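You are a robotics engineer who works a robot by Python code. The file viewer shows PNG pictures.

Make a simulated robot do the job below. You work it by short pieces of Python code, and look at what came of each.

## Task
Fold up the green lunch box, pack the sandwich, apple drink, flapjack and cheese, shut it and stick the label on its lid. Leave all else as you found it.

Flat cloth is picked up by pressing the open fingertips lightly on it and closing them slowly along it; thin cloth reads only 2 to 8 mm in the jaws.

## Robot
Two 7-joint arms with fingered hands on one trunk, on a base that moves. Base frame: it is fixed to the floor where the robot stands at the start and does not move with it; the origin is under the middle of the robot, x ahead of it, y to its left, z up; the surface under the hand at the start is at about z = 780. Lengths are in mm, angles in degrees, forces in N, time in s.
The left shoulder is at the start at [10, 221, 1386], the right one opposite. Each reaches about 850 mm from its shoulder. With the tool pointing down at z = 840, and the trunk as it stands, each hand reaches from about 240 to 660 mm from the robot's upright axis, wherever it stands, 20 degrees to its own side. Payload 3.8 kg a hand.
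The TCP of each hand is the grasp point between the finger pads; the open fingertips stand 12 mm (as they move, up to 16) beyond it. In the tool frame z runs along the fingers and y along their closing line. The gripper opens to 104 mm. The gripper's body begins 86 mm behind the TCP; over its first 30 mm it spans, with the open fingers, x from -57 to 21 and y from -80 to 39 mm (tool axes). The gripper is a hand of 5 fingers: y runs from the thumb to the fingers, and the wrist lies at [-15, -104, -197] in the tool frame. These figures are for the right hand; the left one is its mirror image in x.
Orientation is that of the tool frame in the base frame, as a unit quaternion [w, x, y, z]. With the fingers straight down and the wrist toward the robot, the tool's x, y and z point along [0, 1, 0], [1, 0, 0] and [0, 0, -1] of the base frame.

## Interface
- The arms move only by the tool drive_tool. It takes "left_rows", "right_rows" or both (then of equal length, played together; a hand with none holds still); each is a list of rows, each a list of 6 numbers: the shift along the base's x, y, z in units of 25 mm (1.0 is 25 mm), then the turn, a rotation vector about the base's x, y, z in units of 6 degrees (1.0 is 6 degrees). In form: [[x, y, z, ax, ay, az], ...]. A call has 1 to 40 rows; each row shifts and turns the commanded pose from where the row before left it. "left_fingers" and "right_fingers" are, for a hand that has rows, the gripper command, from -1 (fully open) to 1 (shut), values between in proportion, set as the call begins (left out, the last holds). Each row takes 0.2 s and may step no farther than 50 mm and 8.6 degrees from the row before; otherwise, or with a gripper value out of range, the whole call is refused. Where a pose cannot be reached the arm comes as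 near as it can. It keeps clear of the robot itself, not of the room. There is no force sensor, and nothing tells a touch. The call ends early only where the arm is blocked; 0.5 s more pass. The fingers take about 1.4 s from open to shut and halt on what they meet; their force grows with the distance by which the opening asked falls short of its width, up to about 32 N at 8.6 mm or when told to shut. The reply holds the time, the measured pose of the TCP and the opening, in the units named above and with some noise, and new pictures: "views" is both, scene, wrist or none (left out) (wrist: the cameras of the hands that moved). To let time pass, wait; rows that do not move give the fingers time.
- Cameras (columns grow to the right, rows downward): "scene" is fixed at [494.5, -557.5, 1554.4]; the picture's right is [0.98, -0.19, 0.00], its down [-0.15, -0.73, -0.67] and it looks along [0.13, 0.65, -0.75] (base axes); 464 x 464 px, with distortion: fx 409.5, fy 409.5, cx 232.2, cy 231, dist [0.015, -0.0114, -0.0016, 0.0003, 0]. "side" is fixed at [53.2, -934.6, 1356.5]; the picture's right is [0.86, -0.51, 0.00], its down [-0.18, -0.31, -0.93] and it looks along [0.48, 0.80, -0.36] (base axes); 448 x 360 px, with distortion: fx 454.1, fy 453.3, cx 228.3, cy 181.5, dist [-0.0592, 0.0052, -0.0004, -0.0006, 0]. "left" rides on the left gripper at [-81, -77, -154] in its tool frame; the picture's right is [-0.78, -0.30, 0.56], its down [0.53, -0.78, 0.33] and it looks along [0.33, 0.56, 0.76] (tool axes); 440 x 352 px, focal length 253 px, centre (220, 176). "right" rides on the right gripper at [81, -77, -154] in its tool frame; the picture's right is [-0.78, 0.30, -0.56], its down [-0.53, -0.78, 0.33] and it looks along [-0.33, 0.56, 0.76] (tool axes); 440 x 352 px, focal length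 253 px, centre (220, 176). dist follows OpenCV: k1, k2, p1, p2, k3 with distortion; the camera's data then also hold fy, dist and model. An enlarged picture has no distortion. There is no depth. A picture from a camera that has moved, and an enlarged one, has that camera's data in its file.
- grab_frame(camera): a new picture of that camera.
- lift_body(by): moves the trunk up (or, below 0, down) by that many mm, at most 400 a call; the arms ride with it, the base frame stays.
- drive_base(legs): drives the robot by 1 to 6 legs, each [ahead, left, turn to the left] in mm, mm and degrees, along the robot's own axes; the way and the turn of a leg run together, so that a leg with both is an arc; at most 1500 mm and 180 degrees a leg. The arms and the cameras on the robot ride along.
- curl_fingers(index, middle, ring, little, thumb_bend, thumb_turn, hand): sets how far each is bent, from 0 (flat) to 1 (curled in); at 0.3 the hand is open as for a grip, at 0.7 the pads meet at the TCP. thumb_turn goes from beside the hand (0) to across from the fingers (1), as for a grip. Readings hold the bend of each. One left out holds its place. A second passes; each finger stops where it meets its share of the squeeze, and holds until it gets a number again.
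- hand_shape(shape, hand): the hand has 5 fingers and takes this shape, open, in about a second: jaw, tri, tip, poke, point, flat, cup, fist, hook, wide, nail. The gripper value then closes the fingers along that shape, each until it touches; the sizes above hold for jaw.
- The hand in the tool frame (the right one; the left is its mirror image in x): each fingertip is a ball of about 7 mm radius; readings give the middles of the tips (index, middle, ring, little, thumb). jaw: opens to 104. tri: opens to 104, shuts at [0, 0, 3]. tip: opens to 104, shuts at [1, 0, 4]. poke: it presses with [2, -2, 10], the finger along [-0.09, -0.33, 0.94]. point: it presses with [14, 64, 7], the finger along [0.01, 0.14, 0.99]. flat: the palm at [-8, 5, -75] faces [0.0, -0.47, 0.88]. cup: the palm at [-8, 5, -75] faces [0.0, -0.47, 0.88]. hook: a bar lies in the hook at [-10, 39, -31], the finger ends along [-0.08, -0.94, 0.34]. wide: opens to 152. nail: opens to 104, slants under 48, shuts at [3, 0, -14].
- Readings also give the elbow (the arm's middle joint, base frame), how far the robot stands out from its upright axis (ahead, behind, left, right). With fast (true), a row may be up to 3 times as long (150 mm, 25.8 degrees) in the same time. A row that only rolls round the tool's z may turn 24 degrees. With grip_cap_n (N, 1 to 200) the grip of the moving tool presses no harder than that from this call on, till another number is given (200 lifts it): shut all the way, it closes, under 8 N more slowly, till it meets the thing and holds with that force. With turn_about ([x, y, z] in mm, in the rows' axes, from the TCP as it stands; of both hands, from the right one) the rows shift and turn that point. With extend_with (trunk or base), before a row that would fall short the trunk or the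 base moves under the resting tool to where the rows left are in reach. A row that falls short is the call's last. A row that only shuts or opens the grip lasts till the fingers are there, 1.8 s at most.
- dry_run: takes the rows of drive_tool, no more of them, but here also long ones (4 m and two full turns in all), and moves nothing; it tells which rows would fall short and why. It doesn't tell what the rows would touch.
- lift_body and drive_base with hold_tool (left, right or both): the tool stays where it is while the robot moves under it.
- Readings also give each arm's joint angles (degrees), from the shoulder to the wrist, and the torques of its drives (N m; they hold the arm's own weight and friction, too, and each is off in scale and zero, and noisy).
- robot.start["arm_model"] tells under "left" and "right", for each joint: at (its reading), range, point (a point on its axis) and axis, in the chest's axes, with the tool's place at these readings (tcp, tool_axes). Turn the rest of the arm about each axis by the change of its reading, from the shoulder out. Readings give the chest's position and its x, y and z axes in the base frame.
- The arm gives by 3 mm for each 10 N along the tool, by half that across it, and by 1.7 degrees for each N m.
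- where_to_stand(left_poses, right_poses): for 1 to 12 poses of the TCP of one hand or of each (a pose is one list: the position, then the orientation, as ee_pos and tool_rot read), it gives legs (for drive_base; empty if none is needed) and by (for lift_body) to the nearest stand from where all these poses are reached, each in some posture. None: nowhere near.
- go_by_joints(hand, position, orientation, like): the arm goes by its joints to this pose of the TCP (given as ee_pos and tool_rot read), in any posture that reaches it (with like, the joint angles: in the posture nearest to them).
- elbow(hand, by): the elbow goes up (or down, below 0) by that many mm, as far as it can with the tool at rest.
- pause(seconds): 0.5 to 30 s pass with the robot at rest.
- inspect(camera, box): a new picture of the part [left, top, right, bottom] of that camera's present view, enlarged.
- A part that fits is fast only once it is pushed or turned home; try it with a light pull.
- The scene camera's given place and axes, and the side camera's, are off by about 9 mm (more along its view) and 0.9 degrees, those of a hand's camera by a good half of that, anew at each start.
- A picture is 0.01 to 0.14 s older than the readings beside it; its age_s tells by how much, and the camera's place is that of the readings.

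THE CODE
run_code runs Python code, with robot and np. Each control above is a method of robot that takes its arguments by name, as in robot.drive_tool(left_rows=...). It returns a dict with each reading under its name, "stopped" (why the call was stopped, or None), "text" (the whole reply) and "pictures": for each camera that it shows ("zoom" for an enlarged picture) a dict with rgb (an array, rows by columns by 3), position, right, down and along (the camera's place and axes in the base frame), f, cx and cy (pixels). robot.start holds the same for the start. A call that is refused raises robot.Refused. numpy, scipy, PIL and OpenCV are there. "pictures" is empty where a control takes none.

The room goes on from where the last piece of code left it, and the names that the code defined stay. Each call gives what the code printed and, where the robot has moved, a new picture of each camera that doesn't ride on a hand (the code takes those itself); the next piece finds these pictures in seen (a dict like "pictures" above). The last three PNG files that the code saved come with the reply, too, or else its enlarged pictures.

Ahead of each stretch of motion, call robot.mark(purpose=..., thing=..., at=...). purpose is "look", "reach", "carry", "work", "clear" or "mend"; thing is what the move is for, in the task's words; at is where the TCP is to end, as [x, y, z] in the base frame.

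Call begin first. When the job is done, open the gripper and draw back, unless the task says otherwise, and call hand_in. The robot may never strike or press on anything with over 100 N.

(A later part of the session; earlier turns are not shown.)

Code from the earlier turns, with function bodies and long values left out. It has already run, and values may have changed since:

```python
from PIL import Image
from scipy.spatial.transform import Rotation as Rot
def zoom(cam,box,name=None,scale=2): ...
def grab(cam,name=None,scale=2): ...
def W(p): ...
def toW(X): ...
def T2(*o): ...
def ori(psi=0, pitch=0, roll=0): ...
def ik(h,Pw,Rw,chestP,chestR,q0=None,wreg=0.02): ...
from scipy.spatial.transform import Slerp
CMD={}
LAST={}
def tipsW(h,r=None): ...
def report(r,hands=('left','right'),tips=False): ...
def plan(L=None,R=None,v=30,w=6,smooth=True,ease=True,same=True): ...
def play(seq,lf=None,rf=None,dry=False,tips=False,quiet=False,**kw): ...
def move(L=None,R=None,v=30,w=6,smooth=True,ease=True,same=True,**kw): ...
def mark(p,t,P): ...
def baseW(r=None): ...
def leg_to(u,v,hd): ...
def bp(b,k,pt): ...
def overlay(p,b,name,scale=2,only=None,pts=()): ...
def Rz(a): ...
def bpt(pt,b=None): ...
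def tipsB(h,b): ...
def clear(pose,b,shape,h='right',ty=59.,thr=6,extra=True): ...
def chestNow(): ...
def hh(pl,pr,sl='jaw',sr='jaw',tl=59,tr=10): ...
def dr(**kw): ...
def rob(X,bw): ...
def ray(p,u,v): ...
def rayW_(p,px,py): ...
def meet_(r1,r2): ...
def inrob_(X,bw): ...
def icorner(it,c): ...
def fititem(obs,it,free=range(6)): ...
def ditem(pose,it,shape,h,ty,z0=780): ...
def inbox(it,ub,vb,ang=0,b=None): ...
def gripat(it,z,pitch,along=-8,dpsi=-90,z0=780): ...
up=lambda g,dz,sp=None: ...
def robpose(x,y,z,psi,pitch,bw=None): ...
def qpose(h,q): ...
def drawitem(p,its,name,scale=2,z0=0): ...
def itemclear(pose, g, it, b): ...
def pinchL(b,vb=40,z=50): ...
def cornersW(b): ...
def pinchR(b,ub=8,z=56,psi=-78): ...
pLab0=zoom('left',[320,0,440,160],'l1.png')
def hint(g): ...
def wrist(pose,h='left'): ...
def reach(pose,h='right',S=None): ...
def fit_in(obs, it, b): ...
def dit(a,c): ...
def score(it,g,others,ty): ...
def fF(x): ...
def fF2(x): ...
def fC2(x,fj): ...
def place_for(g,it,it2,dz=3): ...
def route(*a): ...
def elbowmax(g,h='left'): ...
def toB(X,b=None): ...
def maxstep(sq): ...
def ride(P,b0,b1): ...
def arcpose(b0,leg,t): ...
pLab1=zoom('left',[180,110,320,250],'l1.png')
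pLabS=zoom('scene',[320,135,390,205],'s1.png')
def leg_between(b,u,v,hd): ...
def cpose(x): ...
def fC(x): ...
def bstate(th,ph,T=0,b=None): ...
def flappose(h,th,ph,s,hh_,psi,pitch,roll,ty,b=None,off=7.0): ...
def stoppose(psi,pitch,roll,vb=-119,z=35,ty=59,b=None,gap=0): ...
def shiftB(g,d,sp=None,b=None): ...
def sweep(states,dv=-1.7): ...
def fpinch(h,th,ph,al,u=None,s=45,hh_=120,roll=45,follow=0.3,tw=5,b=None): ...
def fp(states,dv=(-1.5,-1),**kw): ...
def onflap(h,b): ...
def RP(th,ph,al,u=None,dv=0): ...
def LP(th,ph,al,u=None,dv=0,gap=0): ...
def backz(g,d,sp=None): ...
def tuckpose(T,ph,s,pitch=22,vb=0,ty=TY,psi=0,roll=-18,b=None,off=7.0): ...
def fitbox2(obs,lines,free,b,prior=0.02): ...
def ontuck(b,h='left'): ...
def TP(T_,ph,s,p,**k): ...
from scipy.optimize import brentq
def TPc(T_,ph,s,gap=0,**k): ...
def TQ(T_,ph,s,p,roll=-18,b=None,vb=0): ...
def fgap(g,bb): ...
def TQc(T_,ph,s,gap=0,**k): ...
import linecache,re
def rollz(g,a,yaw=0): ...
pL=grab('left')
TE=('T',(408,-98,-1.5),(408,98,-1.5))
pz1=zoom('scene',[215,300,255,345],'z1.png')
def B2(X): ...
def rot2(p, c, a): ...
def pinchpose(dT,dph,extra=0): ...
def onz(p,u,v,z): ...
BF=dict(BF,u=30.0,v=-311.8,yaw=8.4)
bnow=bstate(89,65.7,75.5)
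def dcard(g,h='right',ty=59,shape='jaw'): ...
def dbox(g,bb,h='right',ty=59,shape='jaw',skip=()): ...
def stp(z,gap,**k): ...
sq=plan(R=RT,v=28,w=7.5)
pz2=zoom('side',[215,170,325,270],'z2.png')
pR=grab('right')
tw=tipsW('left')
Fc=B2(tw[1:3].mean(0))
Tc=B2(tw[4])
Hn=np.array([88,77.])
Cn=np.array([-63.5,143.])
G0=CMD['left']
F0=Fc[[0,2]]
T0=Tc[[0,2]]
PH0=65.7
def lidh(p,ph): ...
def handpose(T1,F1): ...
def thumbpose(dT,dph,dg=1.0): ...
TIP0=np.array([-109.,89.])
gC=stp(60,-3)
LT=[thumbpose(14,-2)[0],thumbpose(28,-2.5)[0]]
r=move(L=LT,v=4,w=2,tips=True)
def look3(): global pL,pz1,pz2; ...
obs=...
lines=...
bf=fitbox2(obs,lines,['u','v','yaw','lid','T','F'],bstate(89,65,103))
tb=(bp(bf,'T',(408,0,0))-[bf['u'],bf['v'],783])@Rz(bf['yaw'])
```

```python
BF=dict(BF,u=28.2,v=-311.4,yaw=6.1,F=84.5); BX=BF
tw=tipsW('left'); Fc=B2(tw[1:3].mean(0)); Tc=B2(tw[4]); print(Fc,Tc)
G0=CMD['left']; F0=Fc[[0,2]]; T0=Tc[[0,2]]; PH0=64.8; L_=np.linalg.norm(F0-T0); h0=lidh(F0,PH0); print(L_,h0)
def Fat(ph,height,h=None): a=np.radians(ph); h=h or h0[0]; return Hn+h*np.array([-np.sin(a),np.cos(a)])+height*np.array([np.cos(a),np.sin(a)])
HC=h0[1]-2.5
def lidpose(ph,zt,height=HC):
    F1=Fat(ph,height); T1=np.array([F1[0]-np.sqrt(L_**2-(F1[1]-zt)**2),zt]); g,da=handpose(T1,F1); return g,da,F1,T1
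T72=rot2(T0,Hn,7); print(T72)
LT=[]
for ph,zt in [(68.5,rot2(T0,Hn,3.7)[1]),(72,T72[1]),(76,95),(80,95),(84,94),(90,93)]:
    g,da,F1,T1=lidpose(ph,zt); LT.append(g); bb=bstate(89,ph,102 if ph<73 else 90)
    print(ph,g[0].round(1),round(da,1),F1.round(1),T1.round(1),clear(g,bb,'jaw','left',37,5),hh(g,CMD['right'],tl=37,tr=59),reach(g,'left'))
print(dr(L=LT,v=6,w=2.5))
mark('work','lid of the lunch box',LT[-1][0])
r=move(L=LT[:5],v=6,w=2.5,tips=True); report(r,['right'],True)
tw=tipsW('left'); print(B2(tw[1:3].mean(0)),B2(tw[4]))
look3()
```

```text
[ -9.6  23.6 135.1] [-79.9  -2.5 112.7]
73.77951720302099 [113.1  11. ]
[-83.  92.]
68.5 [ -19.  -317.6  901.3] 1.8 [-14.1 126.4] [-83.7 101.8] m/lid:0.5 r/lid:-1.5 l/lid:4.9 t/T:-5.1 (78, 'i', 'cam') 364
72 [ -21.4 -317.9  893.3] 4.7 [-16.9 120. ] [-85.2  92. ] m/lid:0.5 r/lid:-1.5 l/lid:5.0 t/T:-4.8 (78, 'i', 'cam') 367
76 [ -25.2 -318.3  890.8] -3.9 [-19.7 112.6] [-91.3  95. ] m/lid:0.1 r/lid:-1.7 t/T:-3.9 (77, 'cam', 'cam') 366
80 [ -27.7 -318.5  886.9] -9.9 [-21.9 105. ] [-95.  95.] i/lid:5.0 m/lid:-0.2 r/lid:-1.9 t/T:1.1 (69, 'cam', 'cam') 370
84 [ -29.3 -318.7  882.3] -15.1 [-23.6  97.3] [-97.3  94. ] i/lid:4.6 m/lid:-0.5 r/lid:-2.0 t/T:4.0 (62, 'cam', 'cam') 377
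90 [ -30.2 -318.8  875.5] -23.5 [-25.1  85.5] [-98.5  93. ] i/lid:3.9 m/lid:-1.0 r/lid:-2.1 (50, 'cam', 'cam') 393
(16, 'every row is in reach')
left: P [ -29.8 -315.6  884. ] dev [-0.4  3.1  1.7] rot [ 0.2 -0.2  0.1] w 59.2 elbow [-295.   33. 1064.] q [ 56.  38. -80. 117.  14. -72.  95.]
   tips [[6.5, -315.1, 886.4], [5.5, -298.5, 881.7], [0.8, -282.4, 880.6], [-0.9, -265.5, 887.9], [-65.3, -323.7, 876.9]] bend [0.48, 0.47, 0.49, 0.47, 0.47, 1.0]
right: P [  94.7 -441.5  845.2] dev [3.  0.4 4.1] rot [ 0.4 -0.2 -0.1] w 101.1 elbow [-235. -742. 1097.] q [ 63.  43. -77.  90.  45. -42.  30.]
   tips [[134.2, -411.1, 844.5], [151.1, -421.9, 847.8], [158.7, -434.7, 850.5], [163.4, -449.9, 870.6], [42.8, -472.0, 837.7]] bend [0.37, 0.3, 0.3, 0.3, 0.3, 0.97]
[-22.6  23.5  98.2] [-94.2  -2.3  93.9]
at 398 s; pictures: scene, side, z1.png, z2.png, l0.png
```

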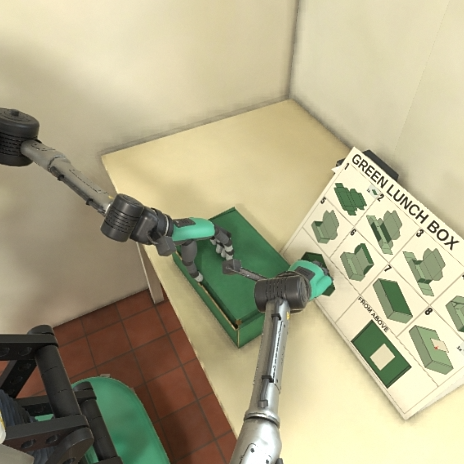

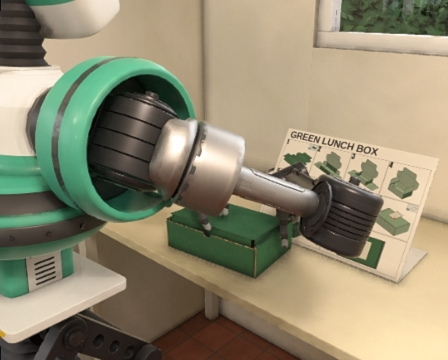

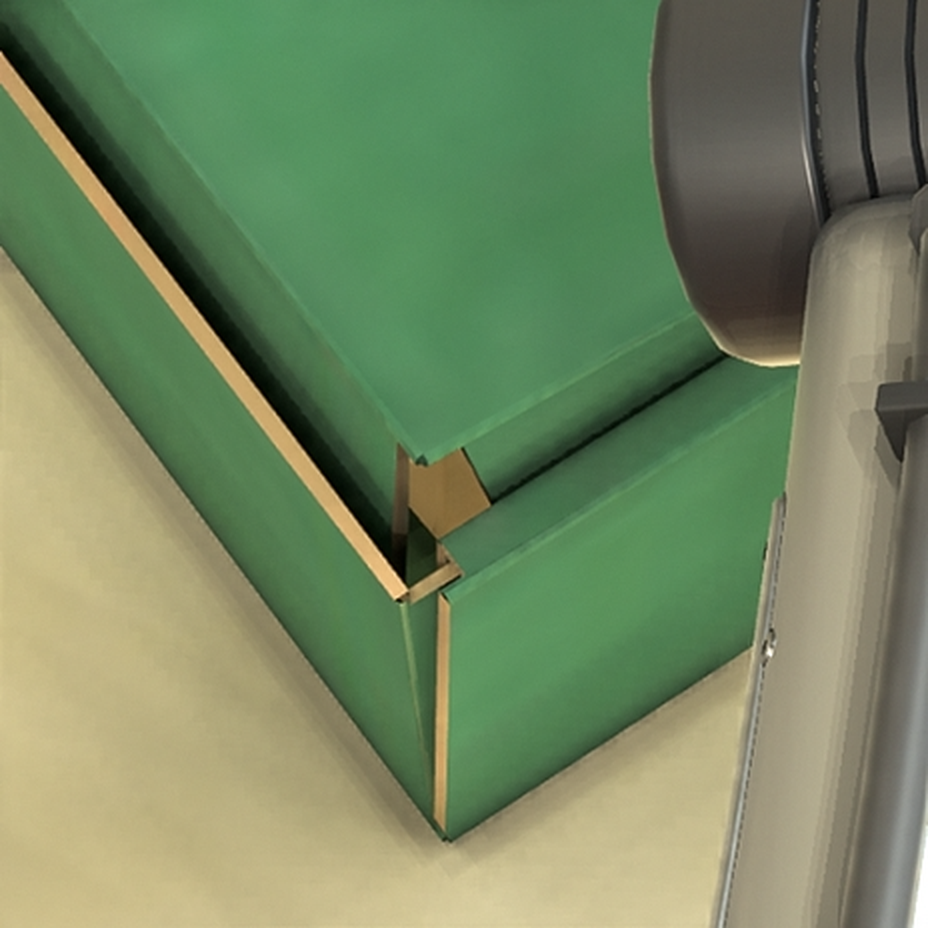

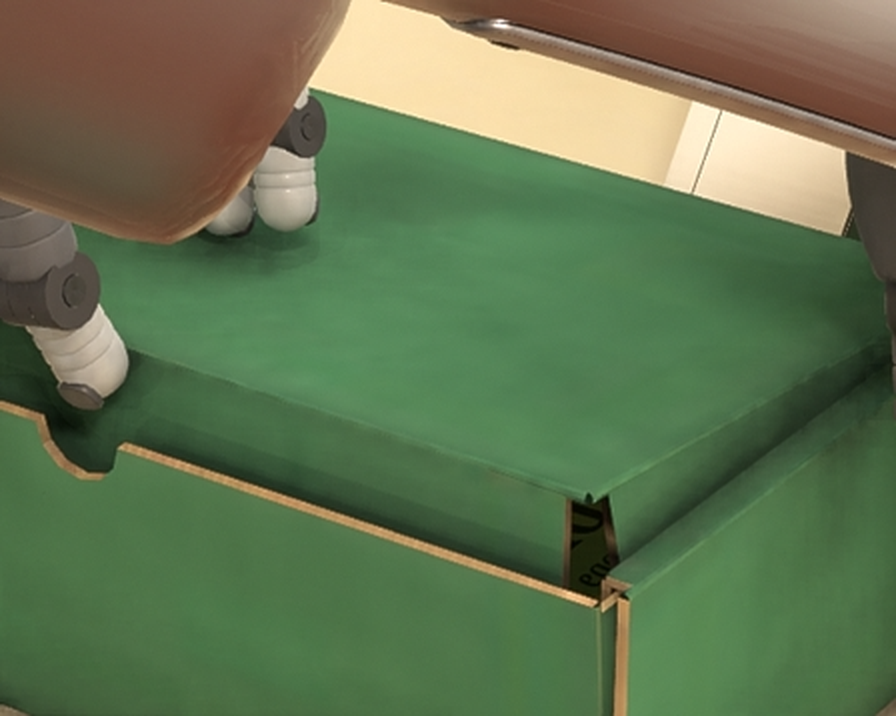

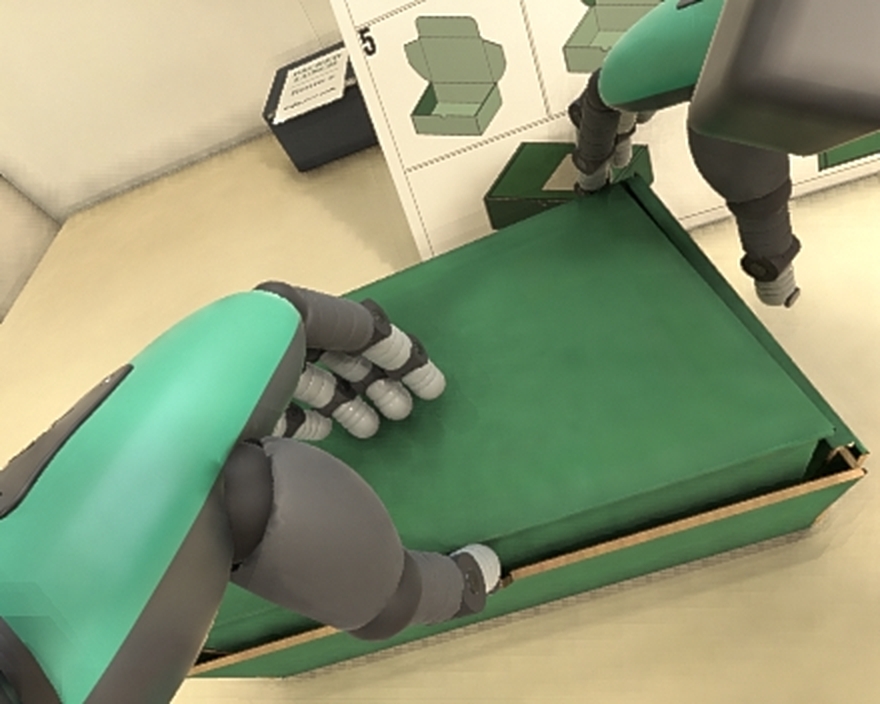

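```python
gP=lidpose(90,91,height=HC-3.0)[0]
r=move(L=[lidpose(87,93.5)[0],gP],v=5,w=2.5,tips=True); report(r,['right'],True)
tw=tipsW('left'); print(B2(tw[1:3].mean(0)),B2(tw[4]))
look3()
```

```text
left: P [ -31.6 -315.9  874.7] dev [-1.5  2.9  1.7] rot [ 0.1 -0.3  0.1] w 58.9 elbow [-287.   27. 1065.] q [ 58.  37. -77. 113.  26. -73.  90.]
   tips [[4.6, -315.4, 871.4], [2.8, -298.8, 866.6], [-0.6, -283.6, 866.0], [-2.6, -265.7, 873.0], [-67.8, -324.1, 873.4]] bend [0.48, 0.47, 0.47, 0.47, 0.47, 0.99]
right: P [  93.  -442.7  842. ] dev [ 1.4 -0.8  0.9] rot [ 0.2 -0.1 -0.2] w 100.5 elbow [-233. -742. 1095.] q [ 62.  43. -77.  90.  45. -43.  30.]
   tips [[132.6, -412.4, 841.1], [149.5, -423.2, 844.5], [157.1, -436.0, 847.2], [161.8, -451.1, 867.4], [41.1, -473.1, 834.6]] bend [0.37, 0.3, 0.3, 0.3, 0.3, 0.97]
[-24.8  22.9  83.3] [-96.8  -2.4  90.4]
at 399 s; pictures: scene, side, z1.png, z2.png, l0.png
```

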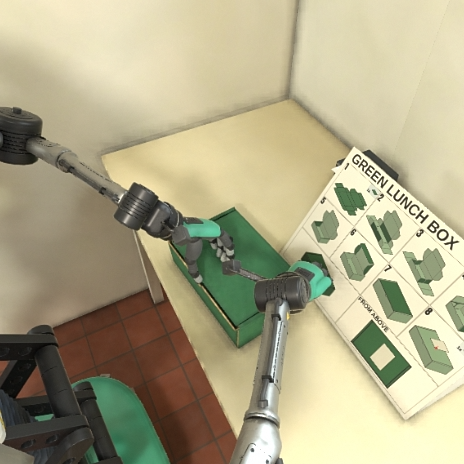

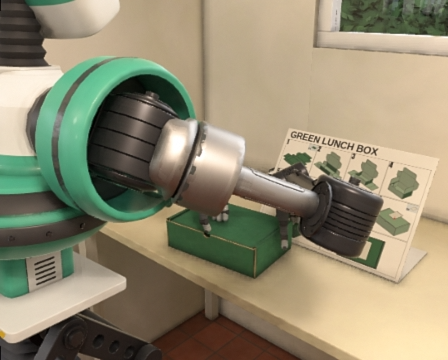

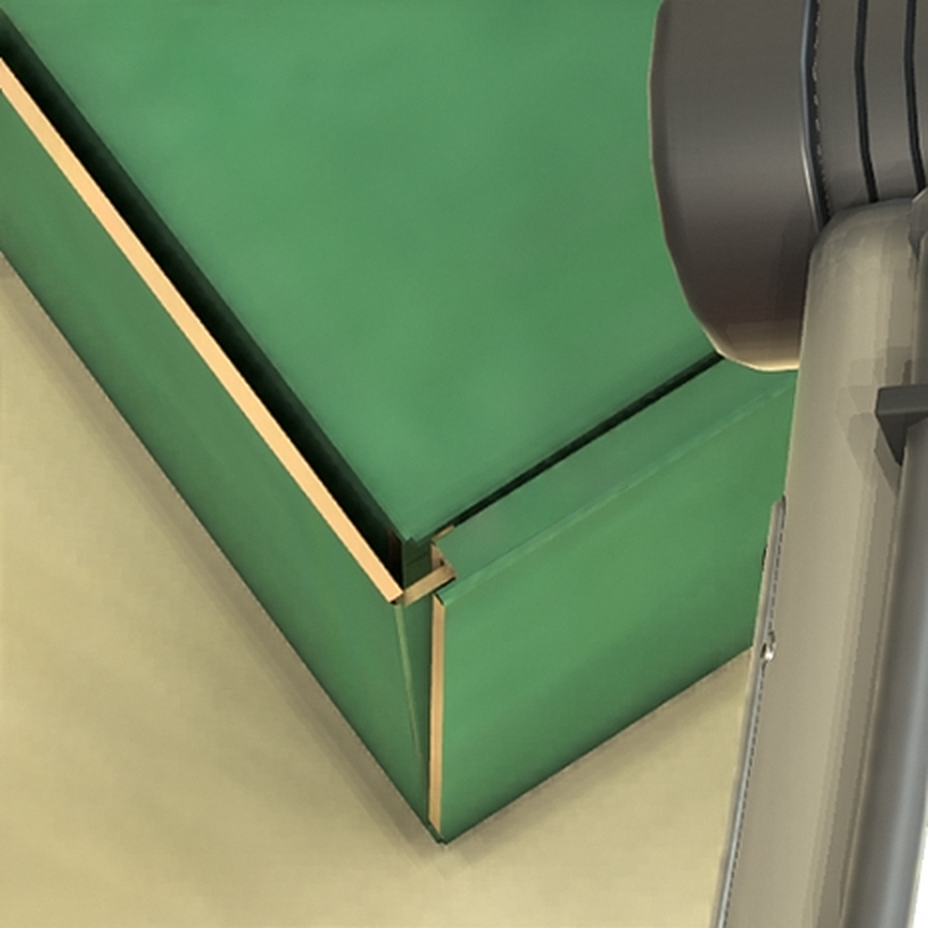

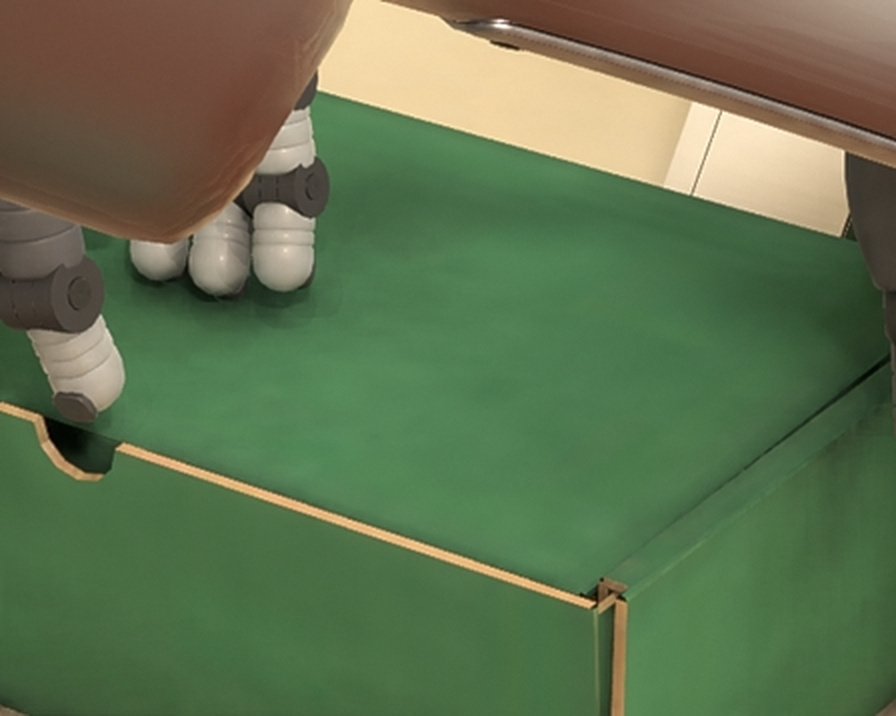

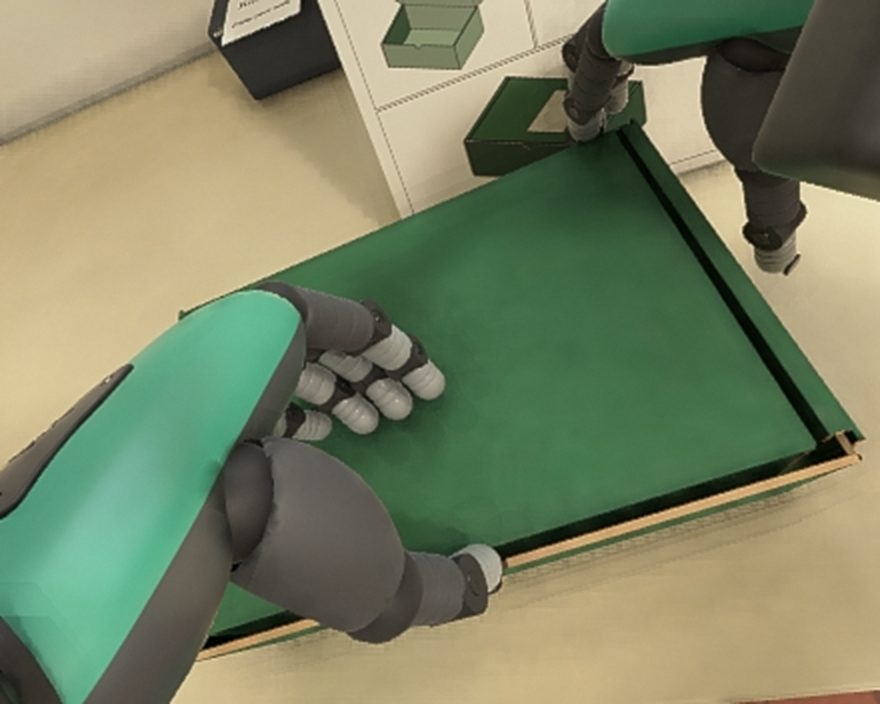

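```python
for k,v in {'lid corner':[(pz1,412,541),(pz2,584,595),(pL,816,447)],'side top front':[(pz1,442,600),(pz2,626,600),(pL,862,438)],'front wall corner':[(pz1,395,603),(pz2,592,607),(pL,857,460)]}.items():
    X,e=T2(*v); print(k,X.round(1),e,B2(X).round(1))
pc8=zoom('scene',[395,305,464,385],'c8.png')
pcA=zoom('scene',[335,305,425,395],'cA.png')
Image.fromarray(np.asarray(pLab0['rgb']).astype(np.uint8)).resize((880,704),Image.LANCZOS).save('lab0.png')
```

```text
lid corner [ -46.7 -443.5  856.5] [0.9 0.8 1.3] [ -88.6 -123.4   73.5]
side top front [ -48.  -455.3  860.4] [0.6 0.7 0.9] [ -91.1 -135.    77.4]
front wall corner [ -54.  -451.6  859.5] [0.6 0.6 1.2] [ -96.6 -130.6   76.5]
at 399 s; pictures: c8.png, cA.png, lab0.png
```

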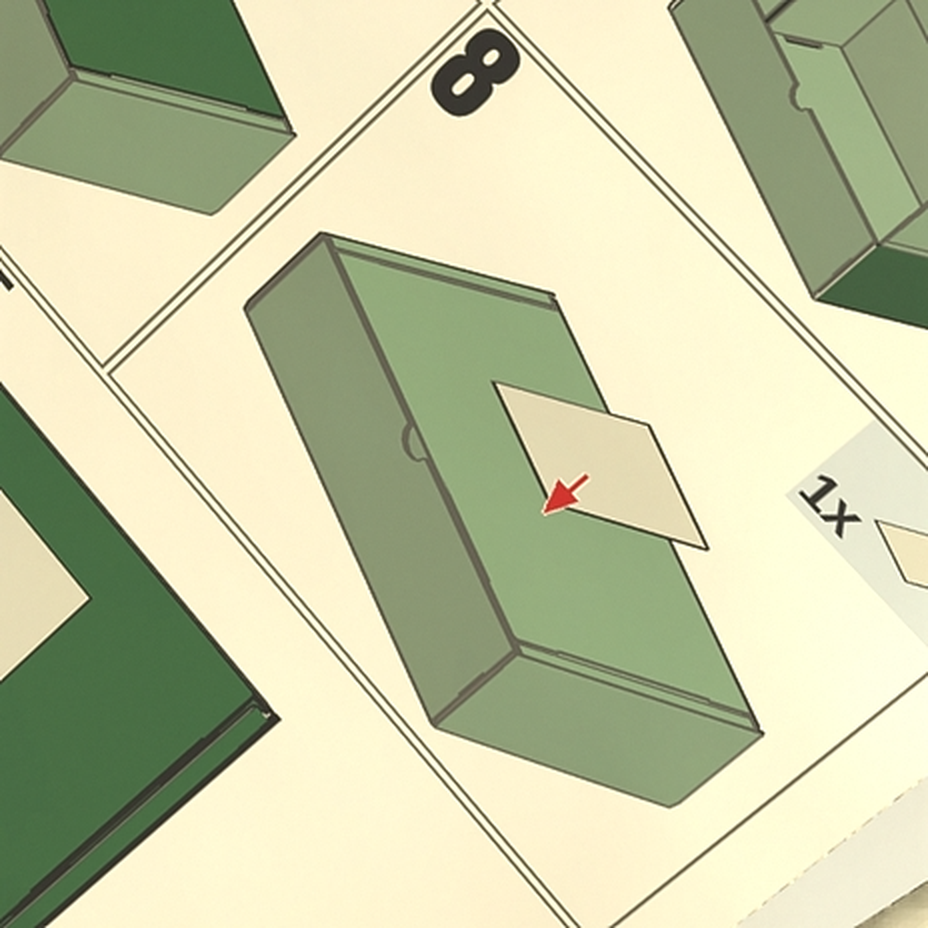

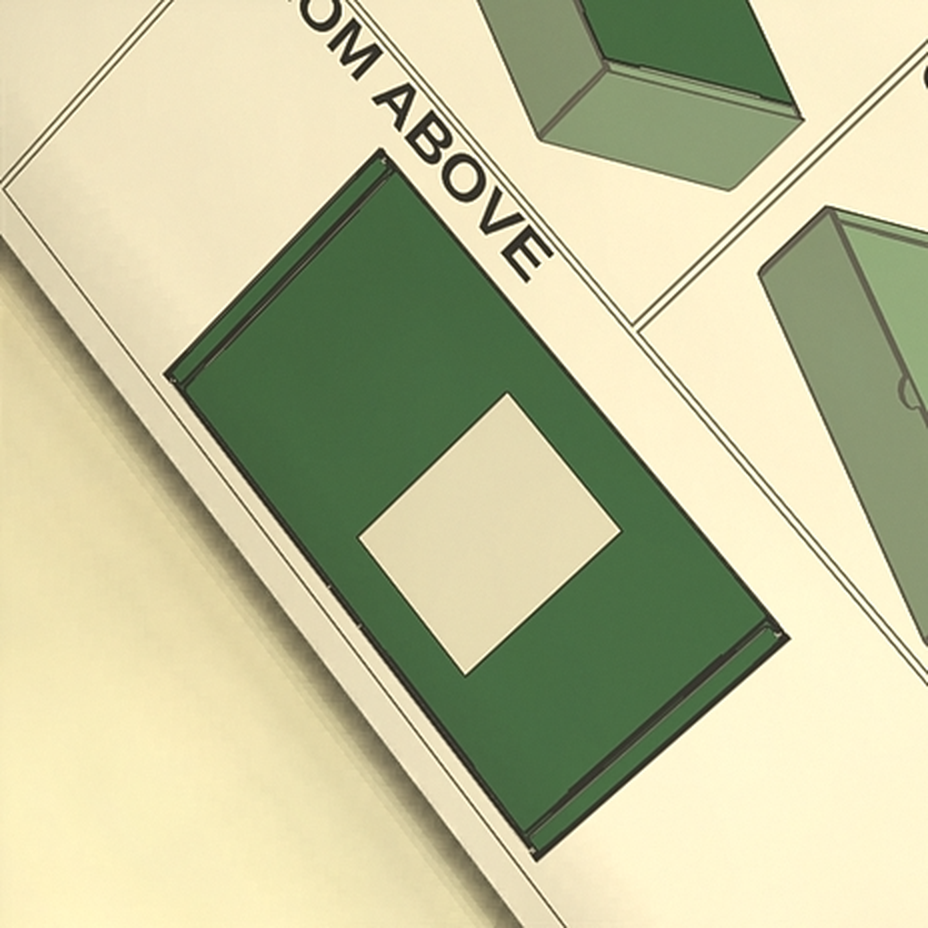

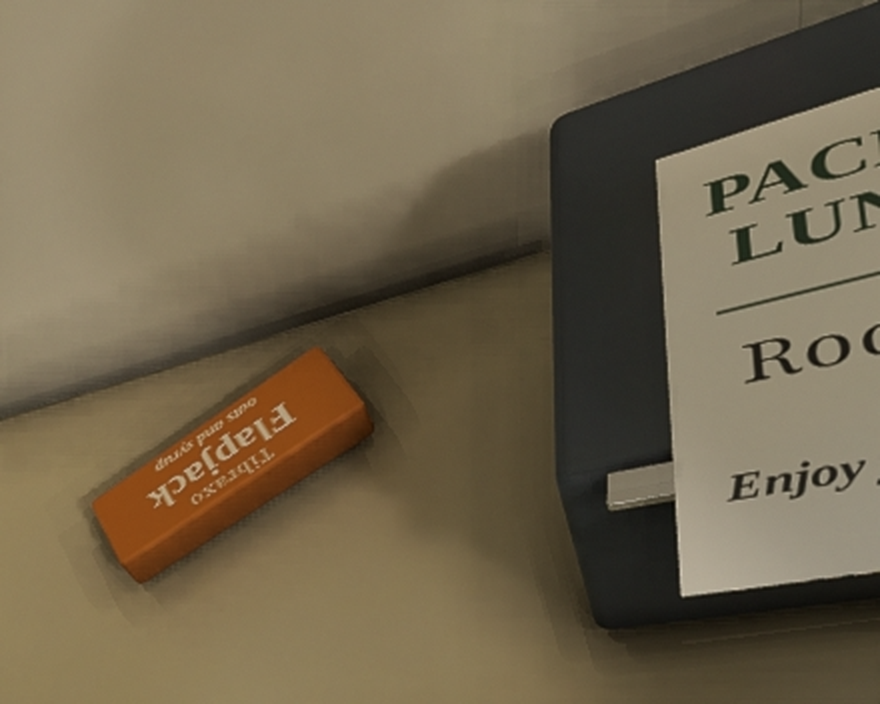

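```python
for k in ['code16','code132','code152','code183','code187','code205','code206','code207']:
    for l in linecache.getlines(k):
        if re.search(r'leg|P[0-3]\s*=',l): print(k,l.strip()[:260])
for n in ['P1','P2','P3']: print(n,globals().get(n))
print(baseW())
pw=zoom('side',[0,0,448,360],'w1.png'); 
pl1=pLab1; Image.fromarray(np.asarray(pLab1['rgb']).astype(np.uint8)).resize((880,704),Image.LANCZOS).save('lab1.png')
a=np.asarray(pLabS['rgb']).astype(np.uint8); Image.fromarray(a).resize((a.shape[1]*2,a.shape[0]*2),Image.LANCZOS).save('labS.png')
```

```text
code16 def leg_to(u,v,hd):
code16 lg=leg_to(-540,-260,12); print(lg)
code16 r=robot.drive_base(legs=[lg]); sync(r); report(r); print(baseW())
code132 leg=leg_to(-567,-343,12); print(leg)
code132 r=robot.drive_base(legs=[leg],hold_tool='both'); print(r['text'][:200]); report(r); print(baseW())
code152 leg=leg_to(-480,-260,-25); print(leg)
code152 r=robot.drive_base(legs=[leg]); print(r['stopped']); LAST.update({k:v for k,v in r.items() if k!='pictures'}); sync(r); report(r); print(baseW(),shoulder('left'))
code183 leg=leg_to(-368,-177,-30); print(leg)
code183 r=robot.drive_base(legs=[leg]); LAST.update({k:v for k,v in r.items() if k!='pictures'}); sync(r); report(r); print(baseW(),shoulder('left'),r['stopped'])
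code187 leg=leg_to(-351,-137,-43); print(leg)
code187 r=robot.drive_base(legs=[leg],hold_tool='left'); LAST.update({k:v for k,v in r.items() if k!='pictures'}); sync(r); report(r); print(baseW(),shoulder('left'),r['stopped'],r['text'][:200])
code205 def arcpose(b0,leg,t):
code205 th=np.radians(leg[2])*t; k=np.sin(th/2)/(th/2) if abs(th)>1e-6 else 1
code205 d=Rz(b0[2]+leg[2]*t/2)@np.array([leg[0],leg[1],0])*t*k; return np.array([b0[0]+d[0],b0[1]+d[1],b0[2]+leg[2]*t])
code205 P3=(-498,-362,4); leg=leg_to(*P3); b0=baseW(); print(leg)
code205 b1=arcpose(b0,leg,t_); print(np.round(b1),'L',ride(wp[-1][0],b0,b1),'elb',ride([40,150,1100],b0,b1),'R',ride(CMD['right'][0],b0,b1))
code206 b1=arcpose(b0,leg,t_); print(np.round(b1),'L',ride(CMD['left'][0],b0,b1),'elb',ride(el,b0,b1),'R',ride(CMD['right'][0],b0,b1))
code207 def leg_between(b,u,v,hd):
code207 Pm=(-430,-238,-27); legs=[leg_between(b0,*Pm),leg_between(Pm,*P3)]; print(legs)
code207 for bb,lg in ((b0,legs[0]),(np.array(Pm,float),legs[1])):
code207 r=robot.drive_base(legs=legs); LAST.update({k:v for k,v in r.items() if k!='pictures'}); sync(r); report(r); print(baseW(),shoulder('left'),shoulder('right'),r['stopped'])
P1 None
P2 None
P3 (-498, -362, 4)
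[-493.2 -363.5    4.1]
at 399 s; pictures: w1.png, lab1.png, labS.png
```

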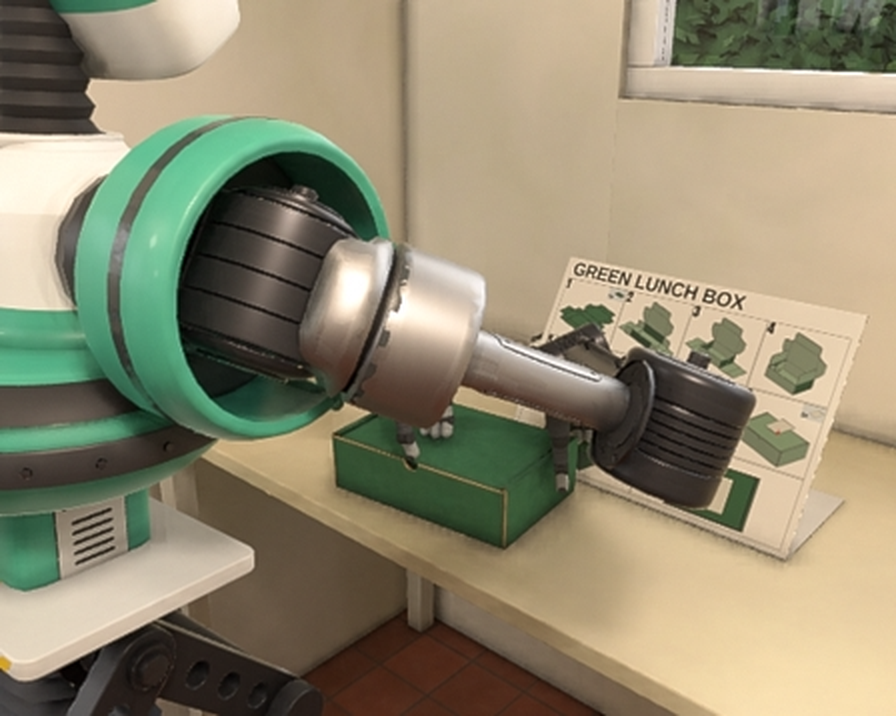

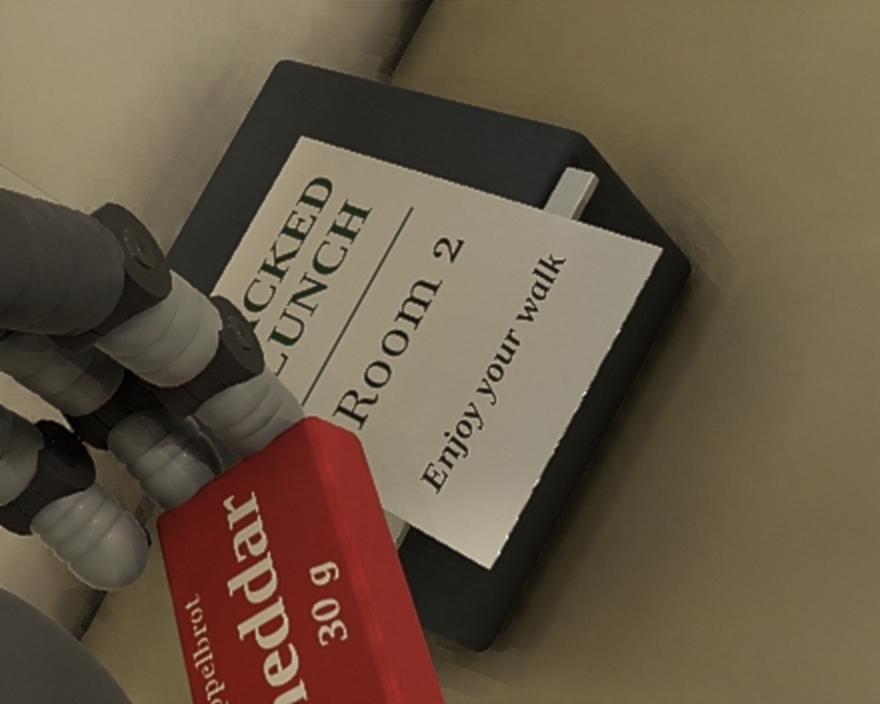

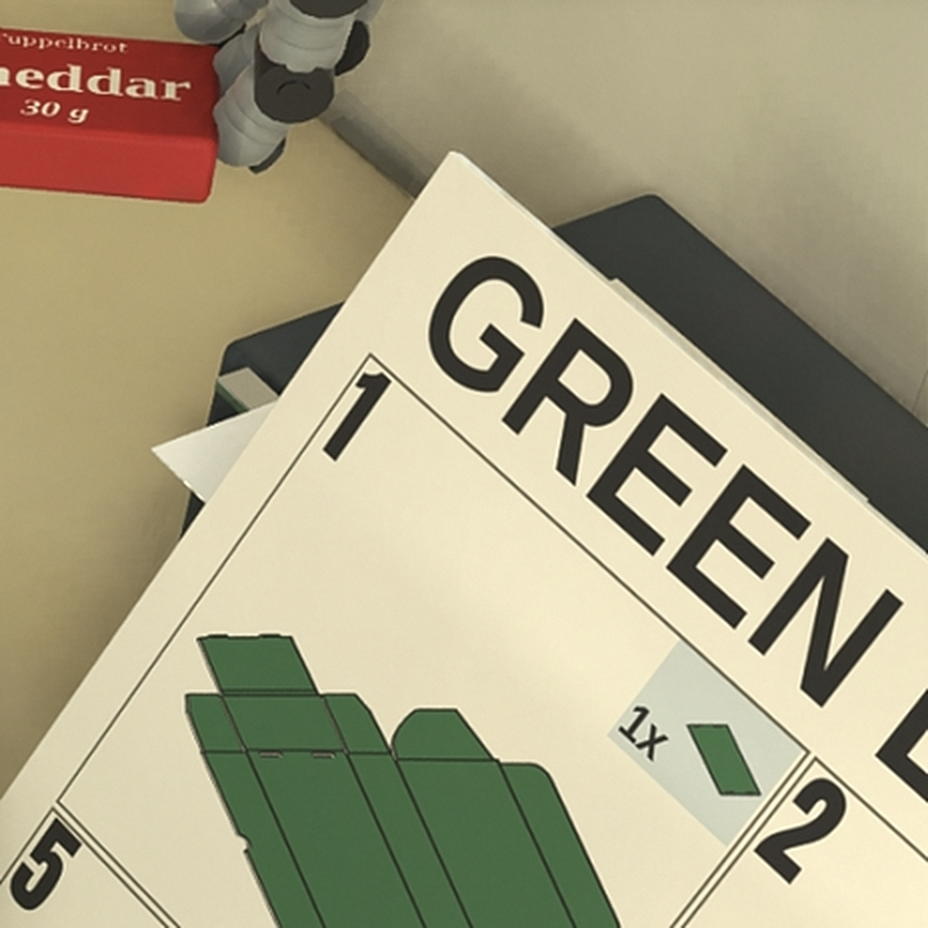

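```python
print('FL',T2((pLab0,682,596),(pLab1,490,569),(pLabS,151,448)))
for nm,p,u,v in [('FL',pLab1,490,569),('FR',pLab1,662,247),('BR',pLab1,302,137),('BL',pLab0,656,160),('FL0',pLab0,682,596),('barR front',pLab1,597,174),('barR back',pLab1,568,167),('barL front',pLab0,608,503),('barL back',pLab0,608,474)]: print(nm,onz(p,u,v,855).round(1))
print('bar L',T2((pLab0,608,503),(pLabS,217,380)))
print('disp foot',onz(pLab1,690,272,780).round(),onz(pLab1,485,651,780).round(),onz(pLab0,598,628,780).round())
def Ry(a): return Rot.from_euler('y',a,degrees=True).as_matrix()
def labR(tilt,yaw=-20,az=0): return Rz(az)@Ry(tilt)@ori(yaw,90,0)
P4=(-368,-255,-24); b0=baseW(); cp,cr=chestNow()
def chestAt(b1):
    Q=Rz(b1[2]-b0[2]); c=toW(cp); c1=np.r_[b1[0],b1[1],0]+Q@(c-np.r_[b0[0],b0[1],0]); return W(c1),Q@cr
cp4,cr4=chestAt(P4)
for tilt in (28,32):
  for yaw in (-12,-20,-28):
    g=(np.array([400,-201,855.]),labR(tilt,yaw))
    for q0 in ([40,20,-30,70,0,25,0],[40,30,-50,70,30,25,-30]):
        q,e,pp=ik('left',g[0],g[1],cp4,cr4,q0=q0); print(tilt,yaw,'wrist',wrist(g).round(),'q',q.round(),round(e,1),'elbow',pp[3].round(),dcard(g,'left',15))
```

```text
FL (array([ 386.2, -163.8,  854.4]), array([1.6, 1.5, 0.3]))
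FL [ 385.6 -162.3  855. ]
FR [ 383.9 -238.2  855. ]
BR [ 497.4 -240.8  855. ]
BL [ 502.3 -168.2  855. ]
FL0 [ 386.4 -165.3  855. ]
barR front [ 406.8 -250.4  855. ]
barR back [ 414.7 -250.4  855. ]
barL front [ 411.4 -154.   855. ]
barL back [ 418.7 -154.3  855. ]
bar L (array([ 410.3, -153.8,  855.1]), array([0.8, 0.8]))
disp foot [ 417. -258.  780.] [ 421. -143.  780.] [ 422. -145.  780.]
28 -12 wrist [ 183. -145.  852.] q [ 24.  20. -15.  58.  57.  29. -26.] 0.0 elbow [-102.  -26.  964.] (21.6, 'cam')
28 -12 wrist [ 183. -145.  852.] q [ 30.  31. -38.  58.  84.  39. -33.] 0.0 elbow [-73.   7. 991.] (21.6, 'cam')
28 -20 wrist [ 192. -119.  847.] q [ 25.  21. -13.  55.  37.  28.  -2.] 0.0 elbow [-98. -19. 968.] (44.0, 'cam')
28 -20 wrist [ 192. -119.  847.] q [ 30.  32. -37.  55.  69.  36. -14.] 0.0 elbow [-72.  13. 994.] (44.0, 'cam')
28 -28 wrist [203. -95. 841.] q [ 27.  23. -13.  49.  19.  31.  21.] 0.0 elbow [-87. -16. 976.] (68.0, 'cam')
28 -28 wrist [203. -95. 841.] q [ 32.  33. -38.  49.  54.  37.   7.] 0.0 elbow [ -64.   12. 1000.] (68.0, 'cam')
32 -12 wrist [ 184. -145.  867.] q [ 23.  20. -13.  62.  65.  23. -35.] 0.0 elbow [-107.  -23.  962.] (20.4, 'cam')
32 -12 wrist [ 184. -145.  867.] q [ 29.  32. -35.  62.  91.  35. -40.] 0.0 elbow [-77.  14. 991.] (20.4, 'cam')
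32 -20 wrist [ 192. -119.  862.] q [ 23.  21. -10.  59.  39.  21.  -5.] 0.0 elbow [-104.  -17.  965.] (43.6, 'cam')
32 -20 wrist [ 192. -119.  862.] q [ 28.  33. -33.  59.  74.  30. -19.] 0.0 elbow [-77.  19. 992.] (43.6, 'cam')
32 -28 wrist [203. -95. 855.] q [ 25.  23. -11.  54.  17.  24.  24.] 0.0 elbow [-93. -11. 972.] (67.8, 'cam')
32 -28 wrist [203. -95. 855.] q [ 30.  34. -34.  54.  55.  30.   6.] 0.0 elbow [-70.  21. 998.] (67.8, 'cam')
at 399 s; pictures: none, as the robot has not moved
```

```python
LAB=dict(F=np.array([385,-200.5,854.6]),az=-2.0)
Rg=labR(31,-20,LAB['az'])
def unride(g,b0,b1):  # pose now that rides to g
    Q=Rz(b0[2]-b1[2]); return (np.r_[b0[0],b0[1],0]+Q@(g[0]-np.r_[b1[0],b1[1],0]),Q@g[1])
gRide=(np.array([275.,-150,905]),Rg); gL=unride(gRide,b0,P4); print(gL[0],wrist(gL),reach(gL,'left'),elbowmax(gL))
Ls=CMD['left']; Rs=CMD['right']
Rm=Slerp([0,1],Rot.from_matrix([Ls[1],gL[1]]))
LT=[(Ls[0]+[0,0,30],Ls[1]),(np.array([-15.,-230,935]),Rm(0.2).as_matrix()),(np.array([10.,-90,925]),Rm(0.62).as_matrix()),gL]
gRp=(np.array([-40.,-530,935]),ori(45,0,0))
RT=[shiftB(Rs,(5,0,10),10),shiftB(Rs,(4,-2,45)),(np.array([50.,-485,920]),ori(34,3,0)),gRp]
sq=plan(L=LT,R=RT,v=32,w=7); print(len(sq['left']),maxstep(sq)); print(dr(L=LT,R=RT,v=32,w=7))
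q=np.array(LAST['left_joint angles']); bshut=bstate(89,90.5,86)
for g,h in zip(sq['left'],sq['right']):
    q,e,pp=ik('left',g[0],g[1],cp,cr,q0=q); print(g[0].round(),np.round(q),round(e,1),pp[3].round(),'| R',h[0].round(),dcard(h),dbox(h,bshut),hh(g,h,tl=37,tr=59))
leg=leg_to(*P4); print(leg)
for t_ in (0.25,0.5,0.75,1): b1=arcpose(b0,leg,t_); print(np.round(b1),'L',ride(gL[0],b0,b1),'wrist',ride(wrist(gL),b0,b1),'elb',ride(pp[3],b0,b1),'R',ride(gRp[0],b0,b1))
```

```text
[ 24.5  32.  905. ] [-198.4   13.6  908.4] 443 134
14 39.053793071473784
(14, 'every row is in reach')
[ -30. -319.  889.] [ 59.  36. -77. 114.  28. -74.  90.] 0.0 [-283.   27. 1075.] | R [  93. -442.  842.] (22.1, 'r') (5.4, 'i', 'B') (57, 'cam', 'cam')
[ -30. -317.  909.] [ 60.  37. -75. 116.  28. -76.  90.] 0.0 [-281.   30. 1080.] | R [  96. -441.  847.] (22.2, 'r') (7.9, 'i', 'B') (68, 'cam', 'cam')
[ -26. -293.  923.] [ 56.  40. -70. 120.  24. -77.  88.] 0.0 [-299.   44. 1073.] | R [  97. -442.  857.] (27.0, 'r') (8.3, 'i', 'B') (83, 'cam', 'cam')
[ -19. -255.  933.] [ 48.  45. -62. 123.  20. -76.  82.] 0.0 [-329.   61. 1060.] | R [  96. -443.  880.] (38.2, 'r') (18.3, 'i', 'lid') (101, 'cam', 'cam')
[ -14. -222.  935.] [ 39.  48. -54. 125.  15. -72.  79.] 0.0 [-359.   72. 1050.] | R [  93. -447.  894.] (47.4, 'r') (28.5, 'i', 'lid') (123, 'cam', 'cam')
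[  -8. -192.  934.] [ 31.  50. -47. 126.   7. -67.  78.] 0.0 [-389.   81. 1042.] | R [  82. -458.  905.] (62.2, 'r') (36.6, 'i', 'lid') (149, 'cam', 'cam')
[  -2. -161.  932.] [ 22.  52. -41. 126.  -0. -61.  78.] 0.0 [-417.   87. 1038.] | R [  66. -472.  914.] (79.9, 'r') (45.9, 'i', 'lid') (184, 'cam', 'cam')
[   4. -130.  929.] [ 14.  54. -35. 125.  -8. -54.  81.] 0.0 [-442.   92. 1037.] | R [  50. -485.  920.] (96.4, 'r') (52.5, 'i', 'sR') (221, 'cam', 'cam')
[  9. -99. 926.] [  8.  55. -30. 123. -18. -47.  86.] 0.0 [-462.   96. 1038.] | R [  36. -494.  924.] (111.6, 'r') (57.4, 'i', 'sR') (259, 'cam', 'cam')
[ 13. -69. 923.] [  2.  56. -26. 120. -30. -42.  95.] 0.0 [-478.   98. 1040.] | R [  20. -504.  928.] (127.5, 'r') (62.1, 'i', 'sR') (299, 'cam', 'cam')
[ 17. -38. 918.] [ -1.  57. -24. 115. -45. -38. 108.] 0.0 [-488.   99. 1042.] | R [   3. -512.  931.] (143.6, 'l') (66.3, 'i', 'sR') (340, 'cam', 'cam')
[ 20.  -8. 913.] [ -2.  57. -24. 110. -62. -37. 124.] 0.0 [-492.   99. 1042.] | R [ -15. -520.  934.] (160.2, 'l') (69.6, 'i', 'sR') (369, 'cam', 'i')
[ 23.  18. 908.] [ -2.  57. -25. 104. -75. -39. 137.] 0.0 [-490.   99. 1041.] | R [ -31. -527.  935.] (174.6, 'l') (71.4, 'i', 'sR') (389, 'cam', 'i')
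[ 25.  32. 905.] [ -1.  56. -26. 100. -81. -41. 143.] 0.0 [-488.   98. 1040.] | R [ -40. -530.  935.] (182.4, 'l') (72.0, 'i', 'sR') (400, 'cam', 'i')
[105.67303073076434, 129.8053173670003, -28.1]
[-467. -331.   -3.] L [ 95.  -2. 905.] wrist [-128.    7.  908.] elb [-406.  127. 1040.] R [ -38. -551.  935.]
[-437. -302.  -10.] L [161. -44. 905.] wrist [-60.  -7. 908.] elb [-320.  145. 1040.] R [ -38. -573.  935.]
[-404. -276.  -17.] L [221. -93. 905.] wrist [  7. -30. 908.] elb [-233.  153. 1040.] R [ -41. -594.  935.]
[-368. -255.  -24.] L [ 275. -150.  905.] wrist [ 70. -61. 908.] elb [-146.  150. 1040.] R [ -47. -615.  935.]
at 399 s; pictures: scene, side
```

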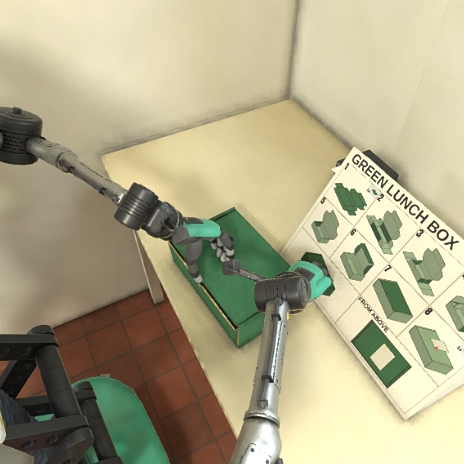

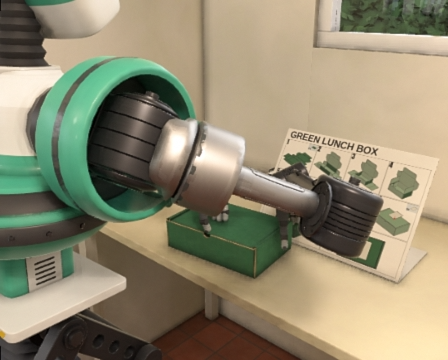

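```python
gG=(np.array([393,-200.8,857.]),Rg)
BF=dict(BF,u=25.0,v=-312,yaw=5.5); 
gPl=(bpt((-48,-20,100),BF),labR(31,-20,BF['yaw']))
for nm,g,(c_,r_) in (('ride',gL,(cp,cr)),('grasp',gG,(cp4,cr4)),('place',gPl,(cp,cr))):
    for q0 in ([20,30,-30,80,70,30,-20],[10,50,-30,90,90,40,-30],[10,50,-30,90,-90,-40,150]):
        q,e,pp=ik('left',g[0],g[1],c_,r_,q0=q0); print(nm,q.round(),round(e,1),'elbow',pp[3].round(),'wrist',wrist(g).round())
print(dr(L=LT+[unride(gG,b0,P4)],v=32,w=7))
```

```text
ride [ -9.  33.  -2. 100.  76.  19. -34.] 0.0 elbow [-522.   16.  968.] wrist [-198.   14.  908.]
ride [ -4.  52. -20. 100.  95.  37. -37.] 0.0 elbow [-498.   85. 1025.] wrist [-198.   14.  908.]
ride [ -4.  52. -20. 100. -85. -37. 143.] 0.0 elbow [-498.   85. 1025.] wrist [-198.   14.  908.]
grasp [ 25.  31. -27.  60.  62.  28. -12.] 0.0 elbow [-88.  19. 984.] wrist [ 188. -112.  860.]
grasp [ 34.  40. -50.  60.  85.  37. -18.] 0.0 elbow [ -60.   39. 1016.] wrist [ 188. -112.  860.]
grasp [ 34.  40. -50.  60. -95. -37. 162.] 0.0 elbow [ -60.   39. 1016.] wrist [ 188. -112.  860.]
place [  8.  25. -53. 103.  91.  41. -63.] 0.0 elbow [-453.  -34.  942.] wrist [-236. -275.  886.]
place [ 21.  31. -68. 103. 100.  52. -62.] 0.0 elbow [-406.   -4.  964.] wrist [-236. -275.  886.]
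place [ 21.  31. -68. 103. -80. -52. 118.] 0.0 elbow [-406.   -4.  964.] wrist [-236. -275.  886.]
(19, 'every row is in reach')
at 399 s; pictures: scene, side
```

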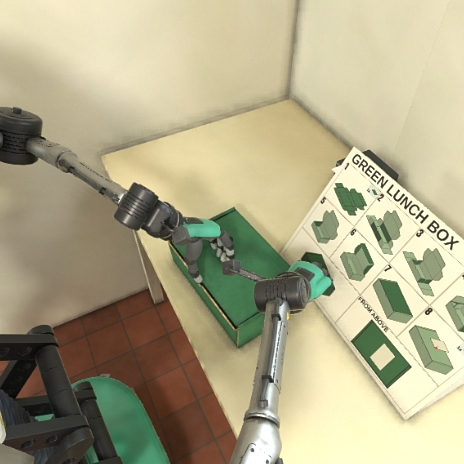

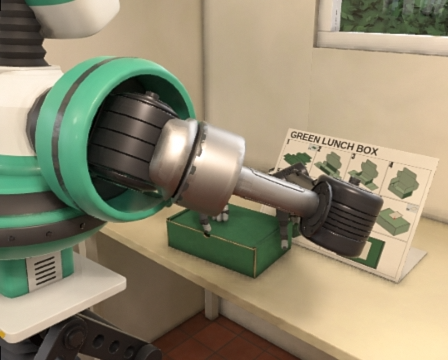

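```python
Rg=labR(31,-15,LAB['az']); gRide=(np.array([275.,-160,905]),Rg); gL=unride(gRide,b0,P4)
Rm=Slerp([0,1],Rot.from_matrix([Ls[1],gL[1]]))
LT=[(Ls[0]+[0,0,30],Ls[1]),(np.array([-15.,-230,935]),Rm(0.2).as_matrix()),(np.array([10.,-90,925]),Rm(0.62).as_matrix()),gL]
sq=plan(L=LT,R=RT,v=32,w=7); print(len(sq['left']),dr(L=LT,R=RT,v=32,w=7))
mark('clear','lunch box',sq['left'][3][0])
r=play({h:s[:4] for h,s in sq.items()})
look3(); pz2=zoom('side',[160,190,300,290],'z2.png')
```

```text
14 (14, 'every row is in reach')
left: P [ -21.  -255.3  933.2] dev [-1.3  2.6  0.9] rot [-0.1  0.3 -0.1] w 58.9 elbow [-312.   71. 1098.] q [ 60.  48. -74. 123.  24. -74.  90.]
right: P [  98.4 -442.3  879.9] dev [2.3 0.5 0.2] rot [0.2 0.1 0.1] w 101.4 elbow [-227. -743. 1107.] q [ 66.  44. -76.  92.  49. -47.  28.]
at 401 s; pictures: scene, side, z1.png, l0.png, z2.png
```

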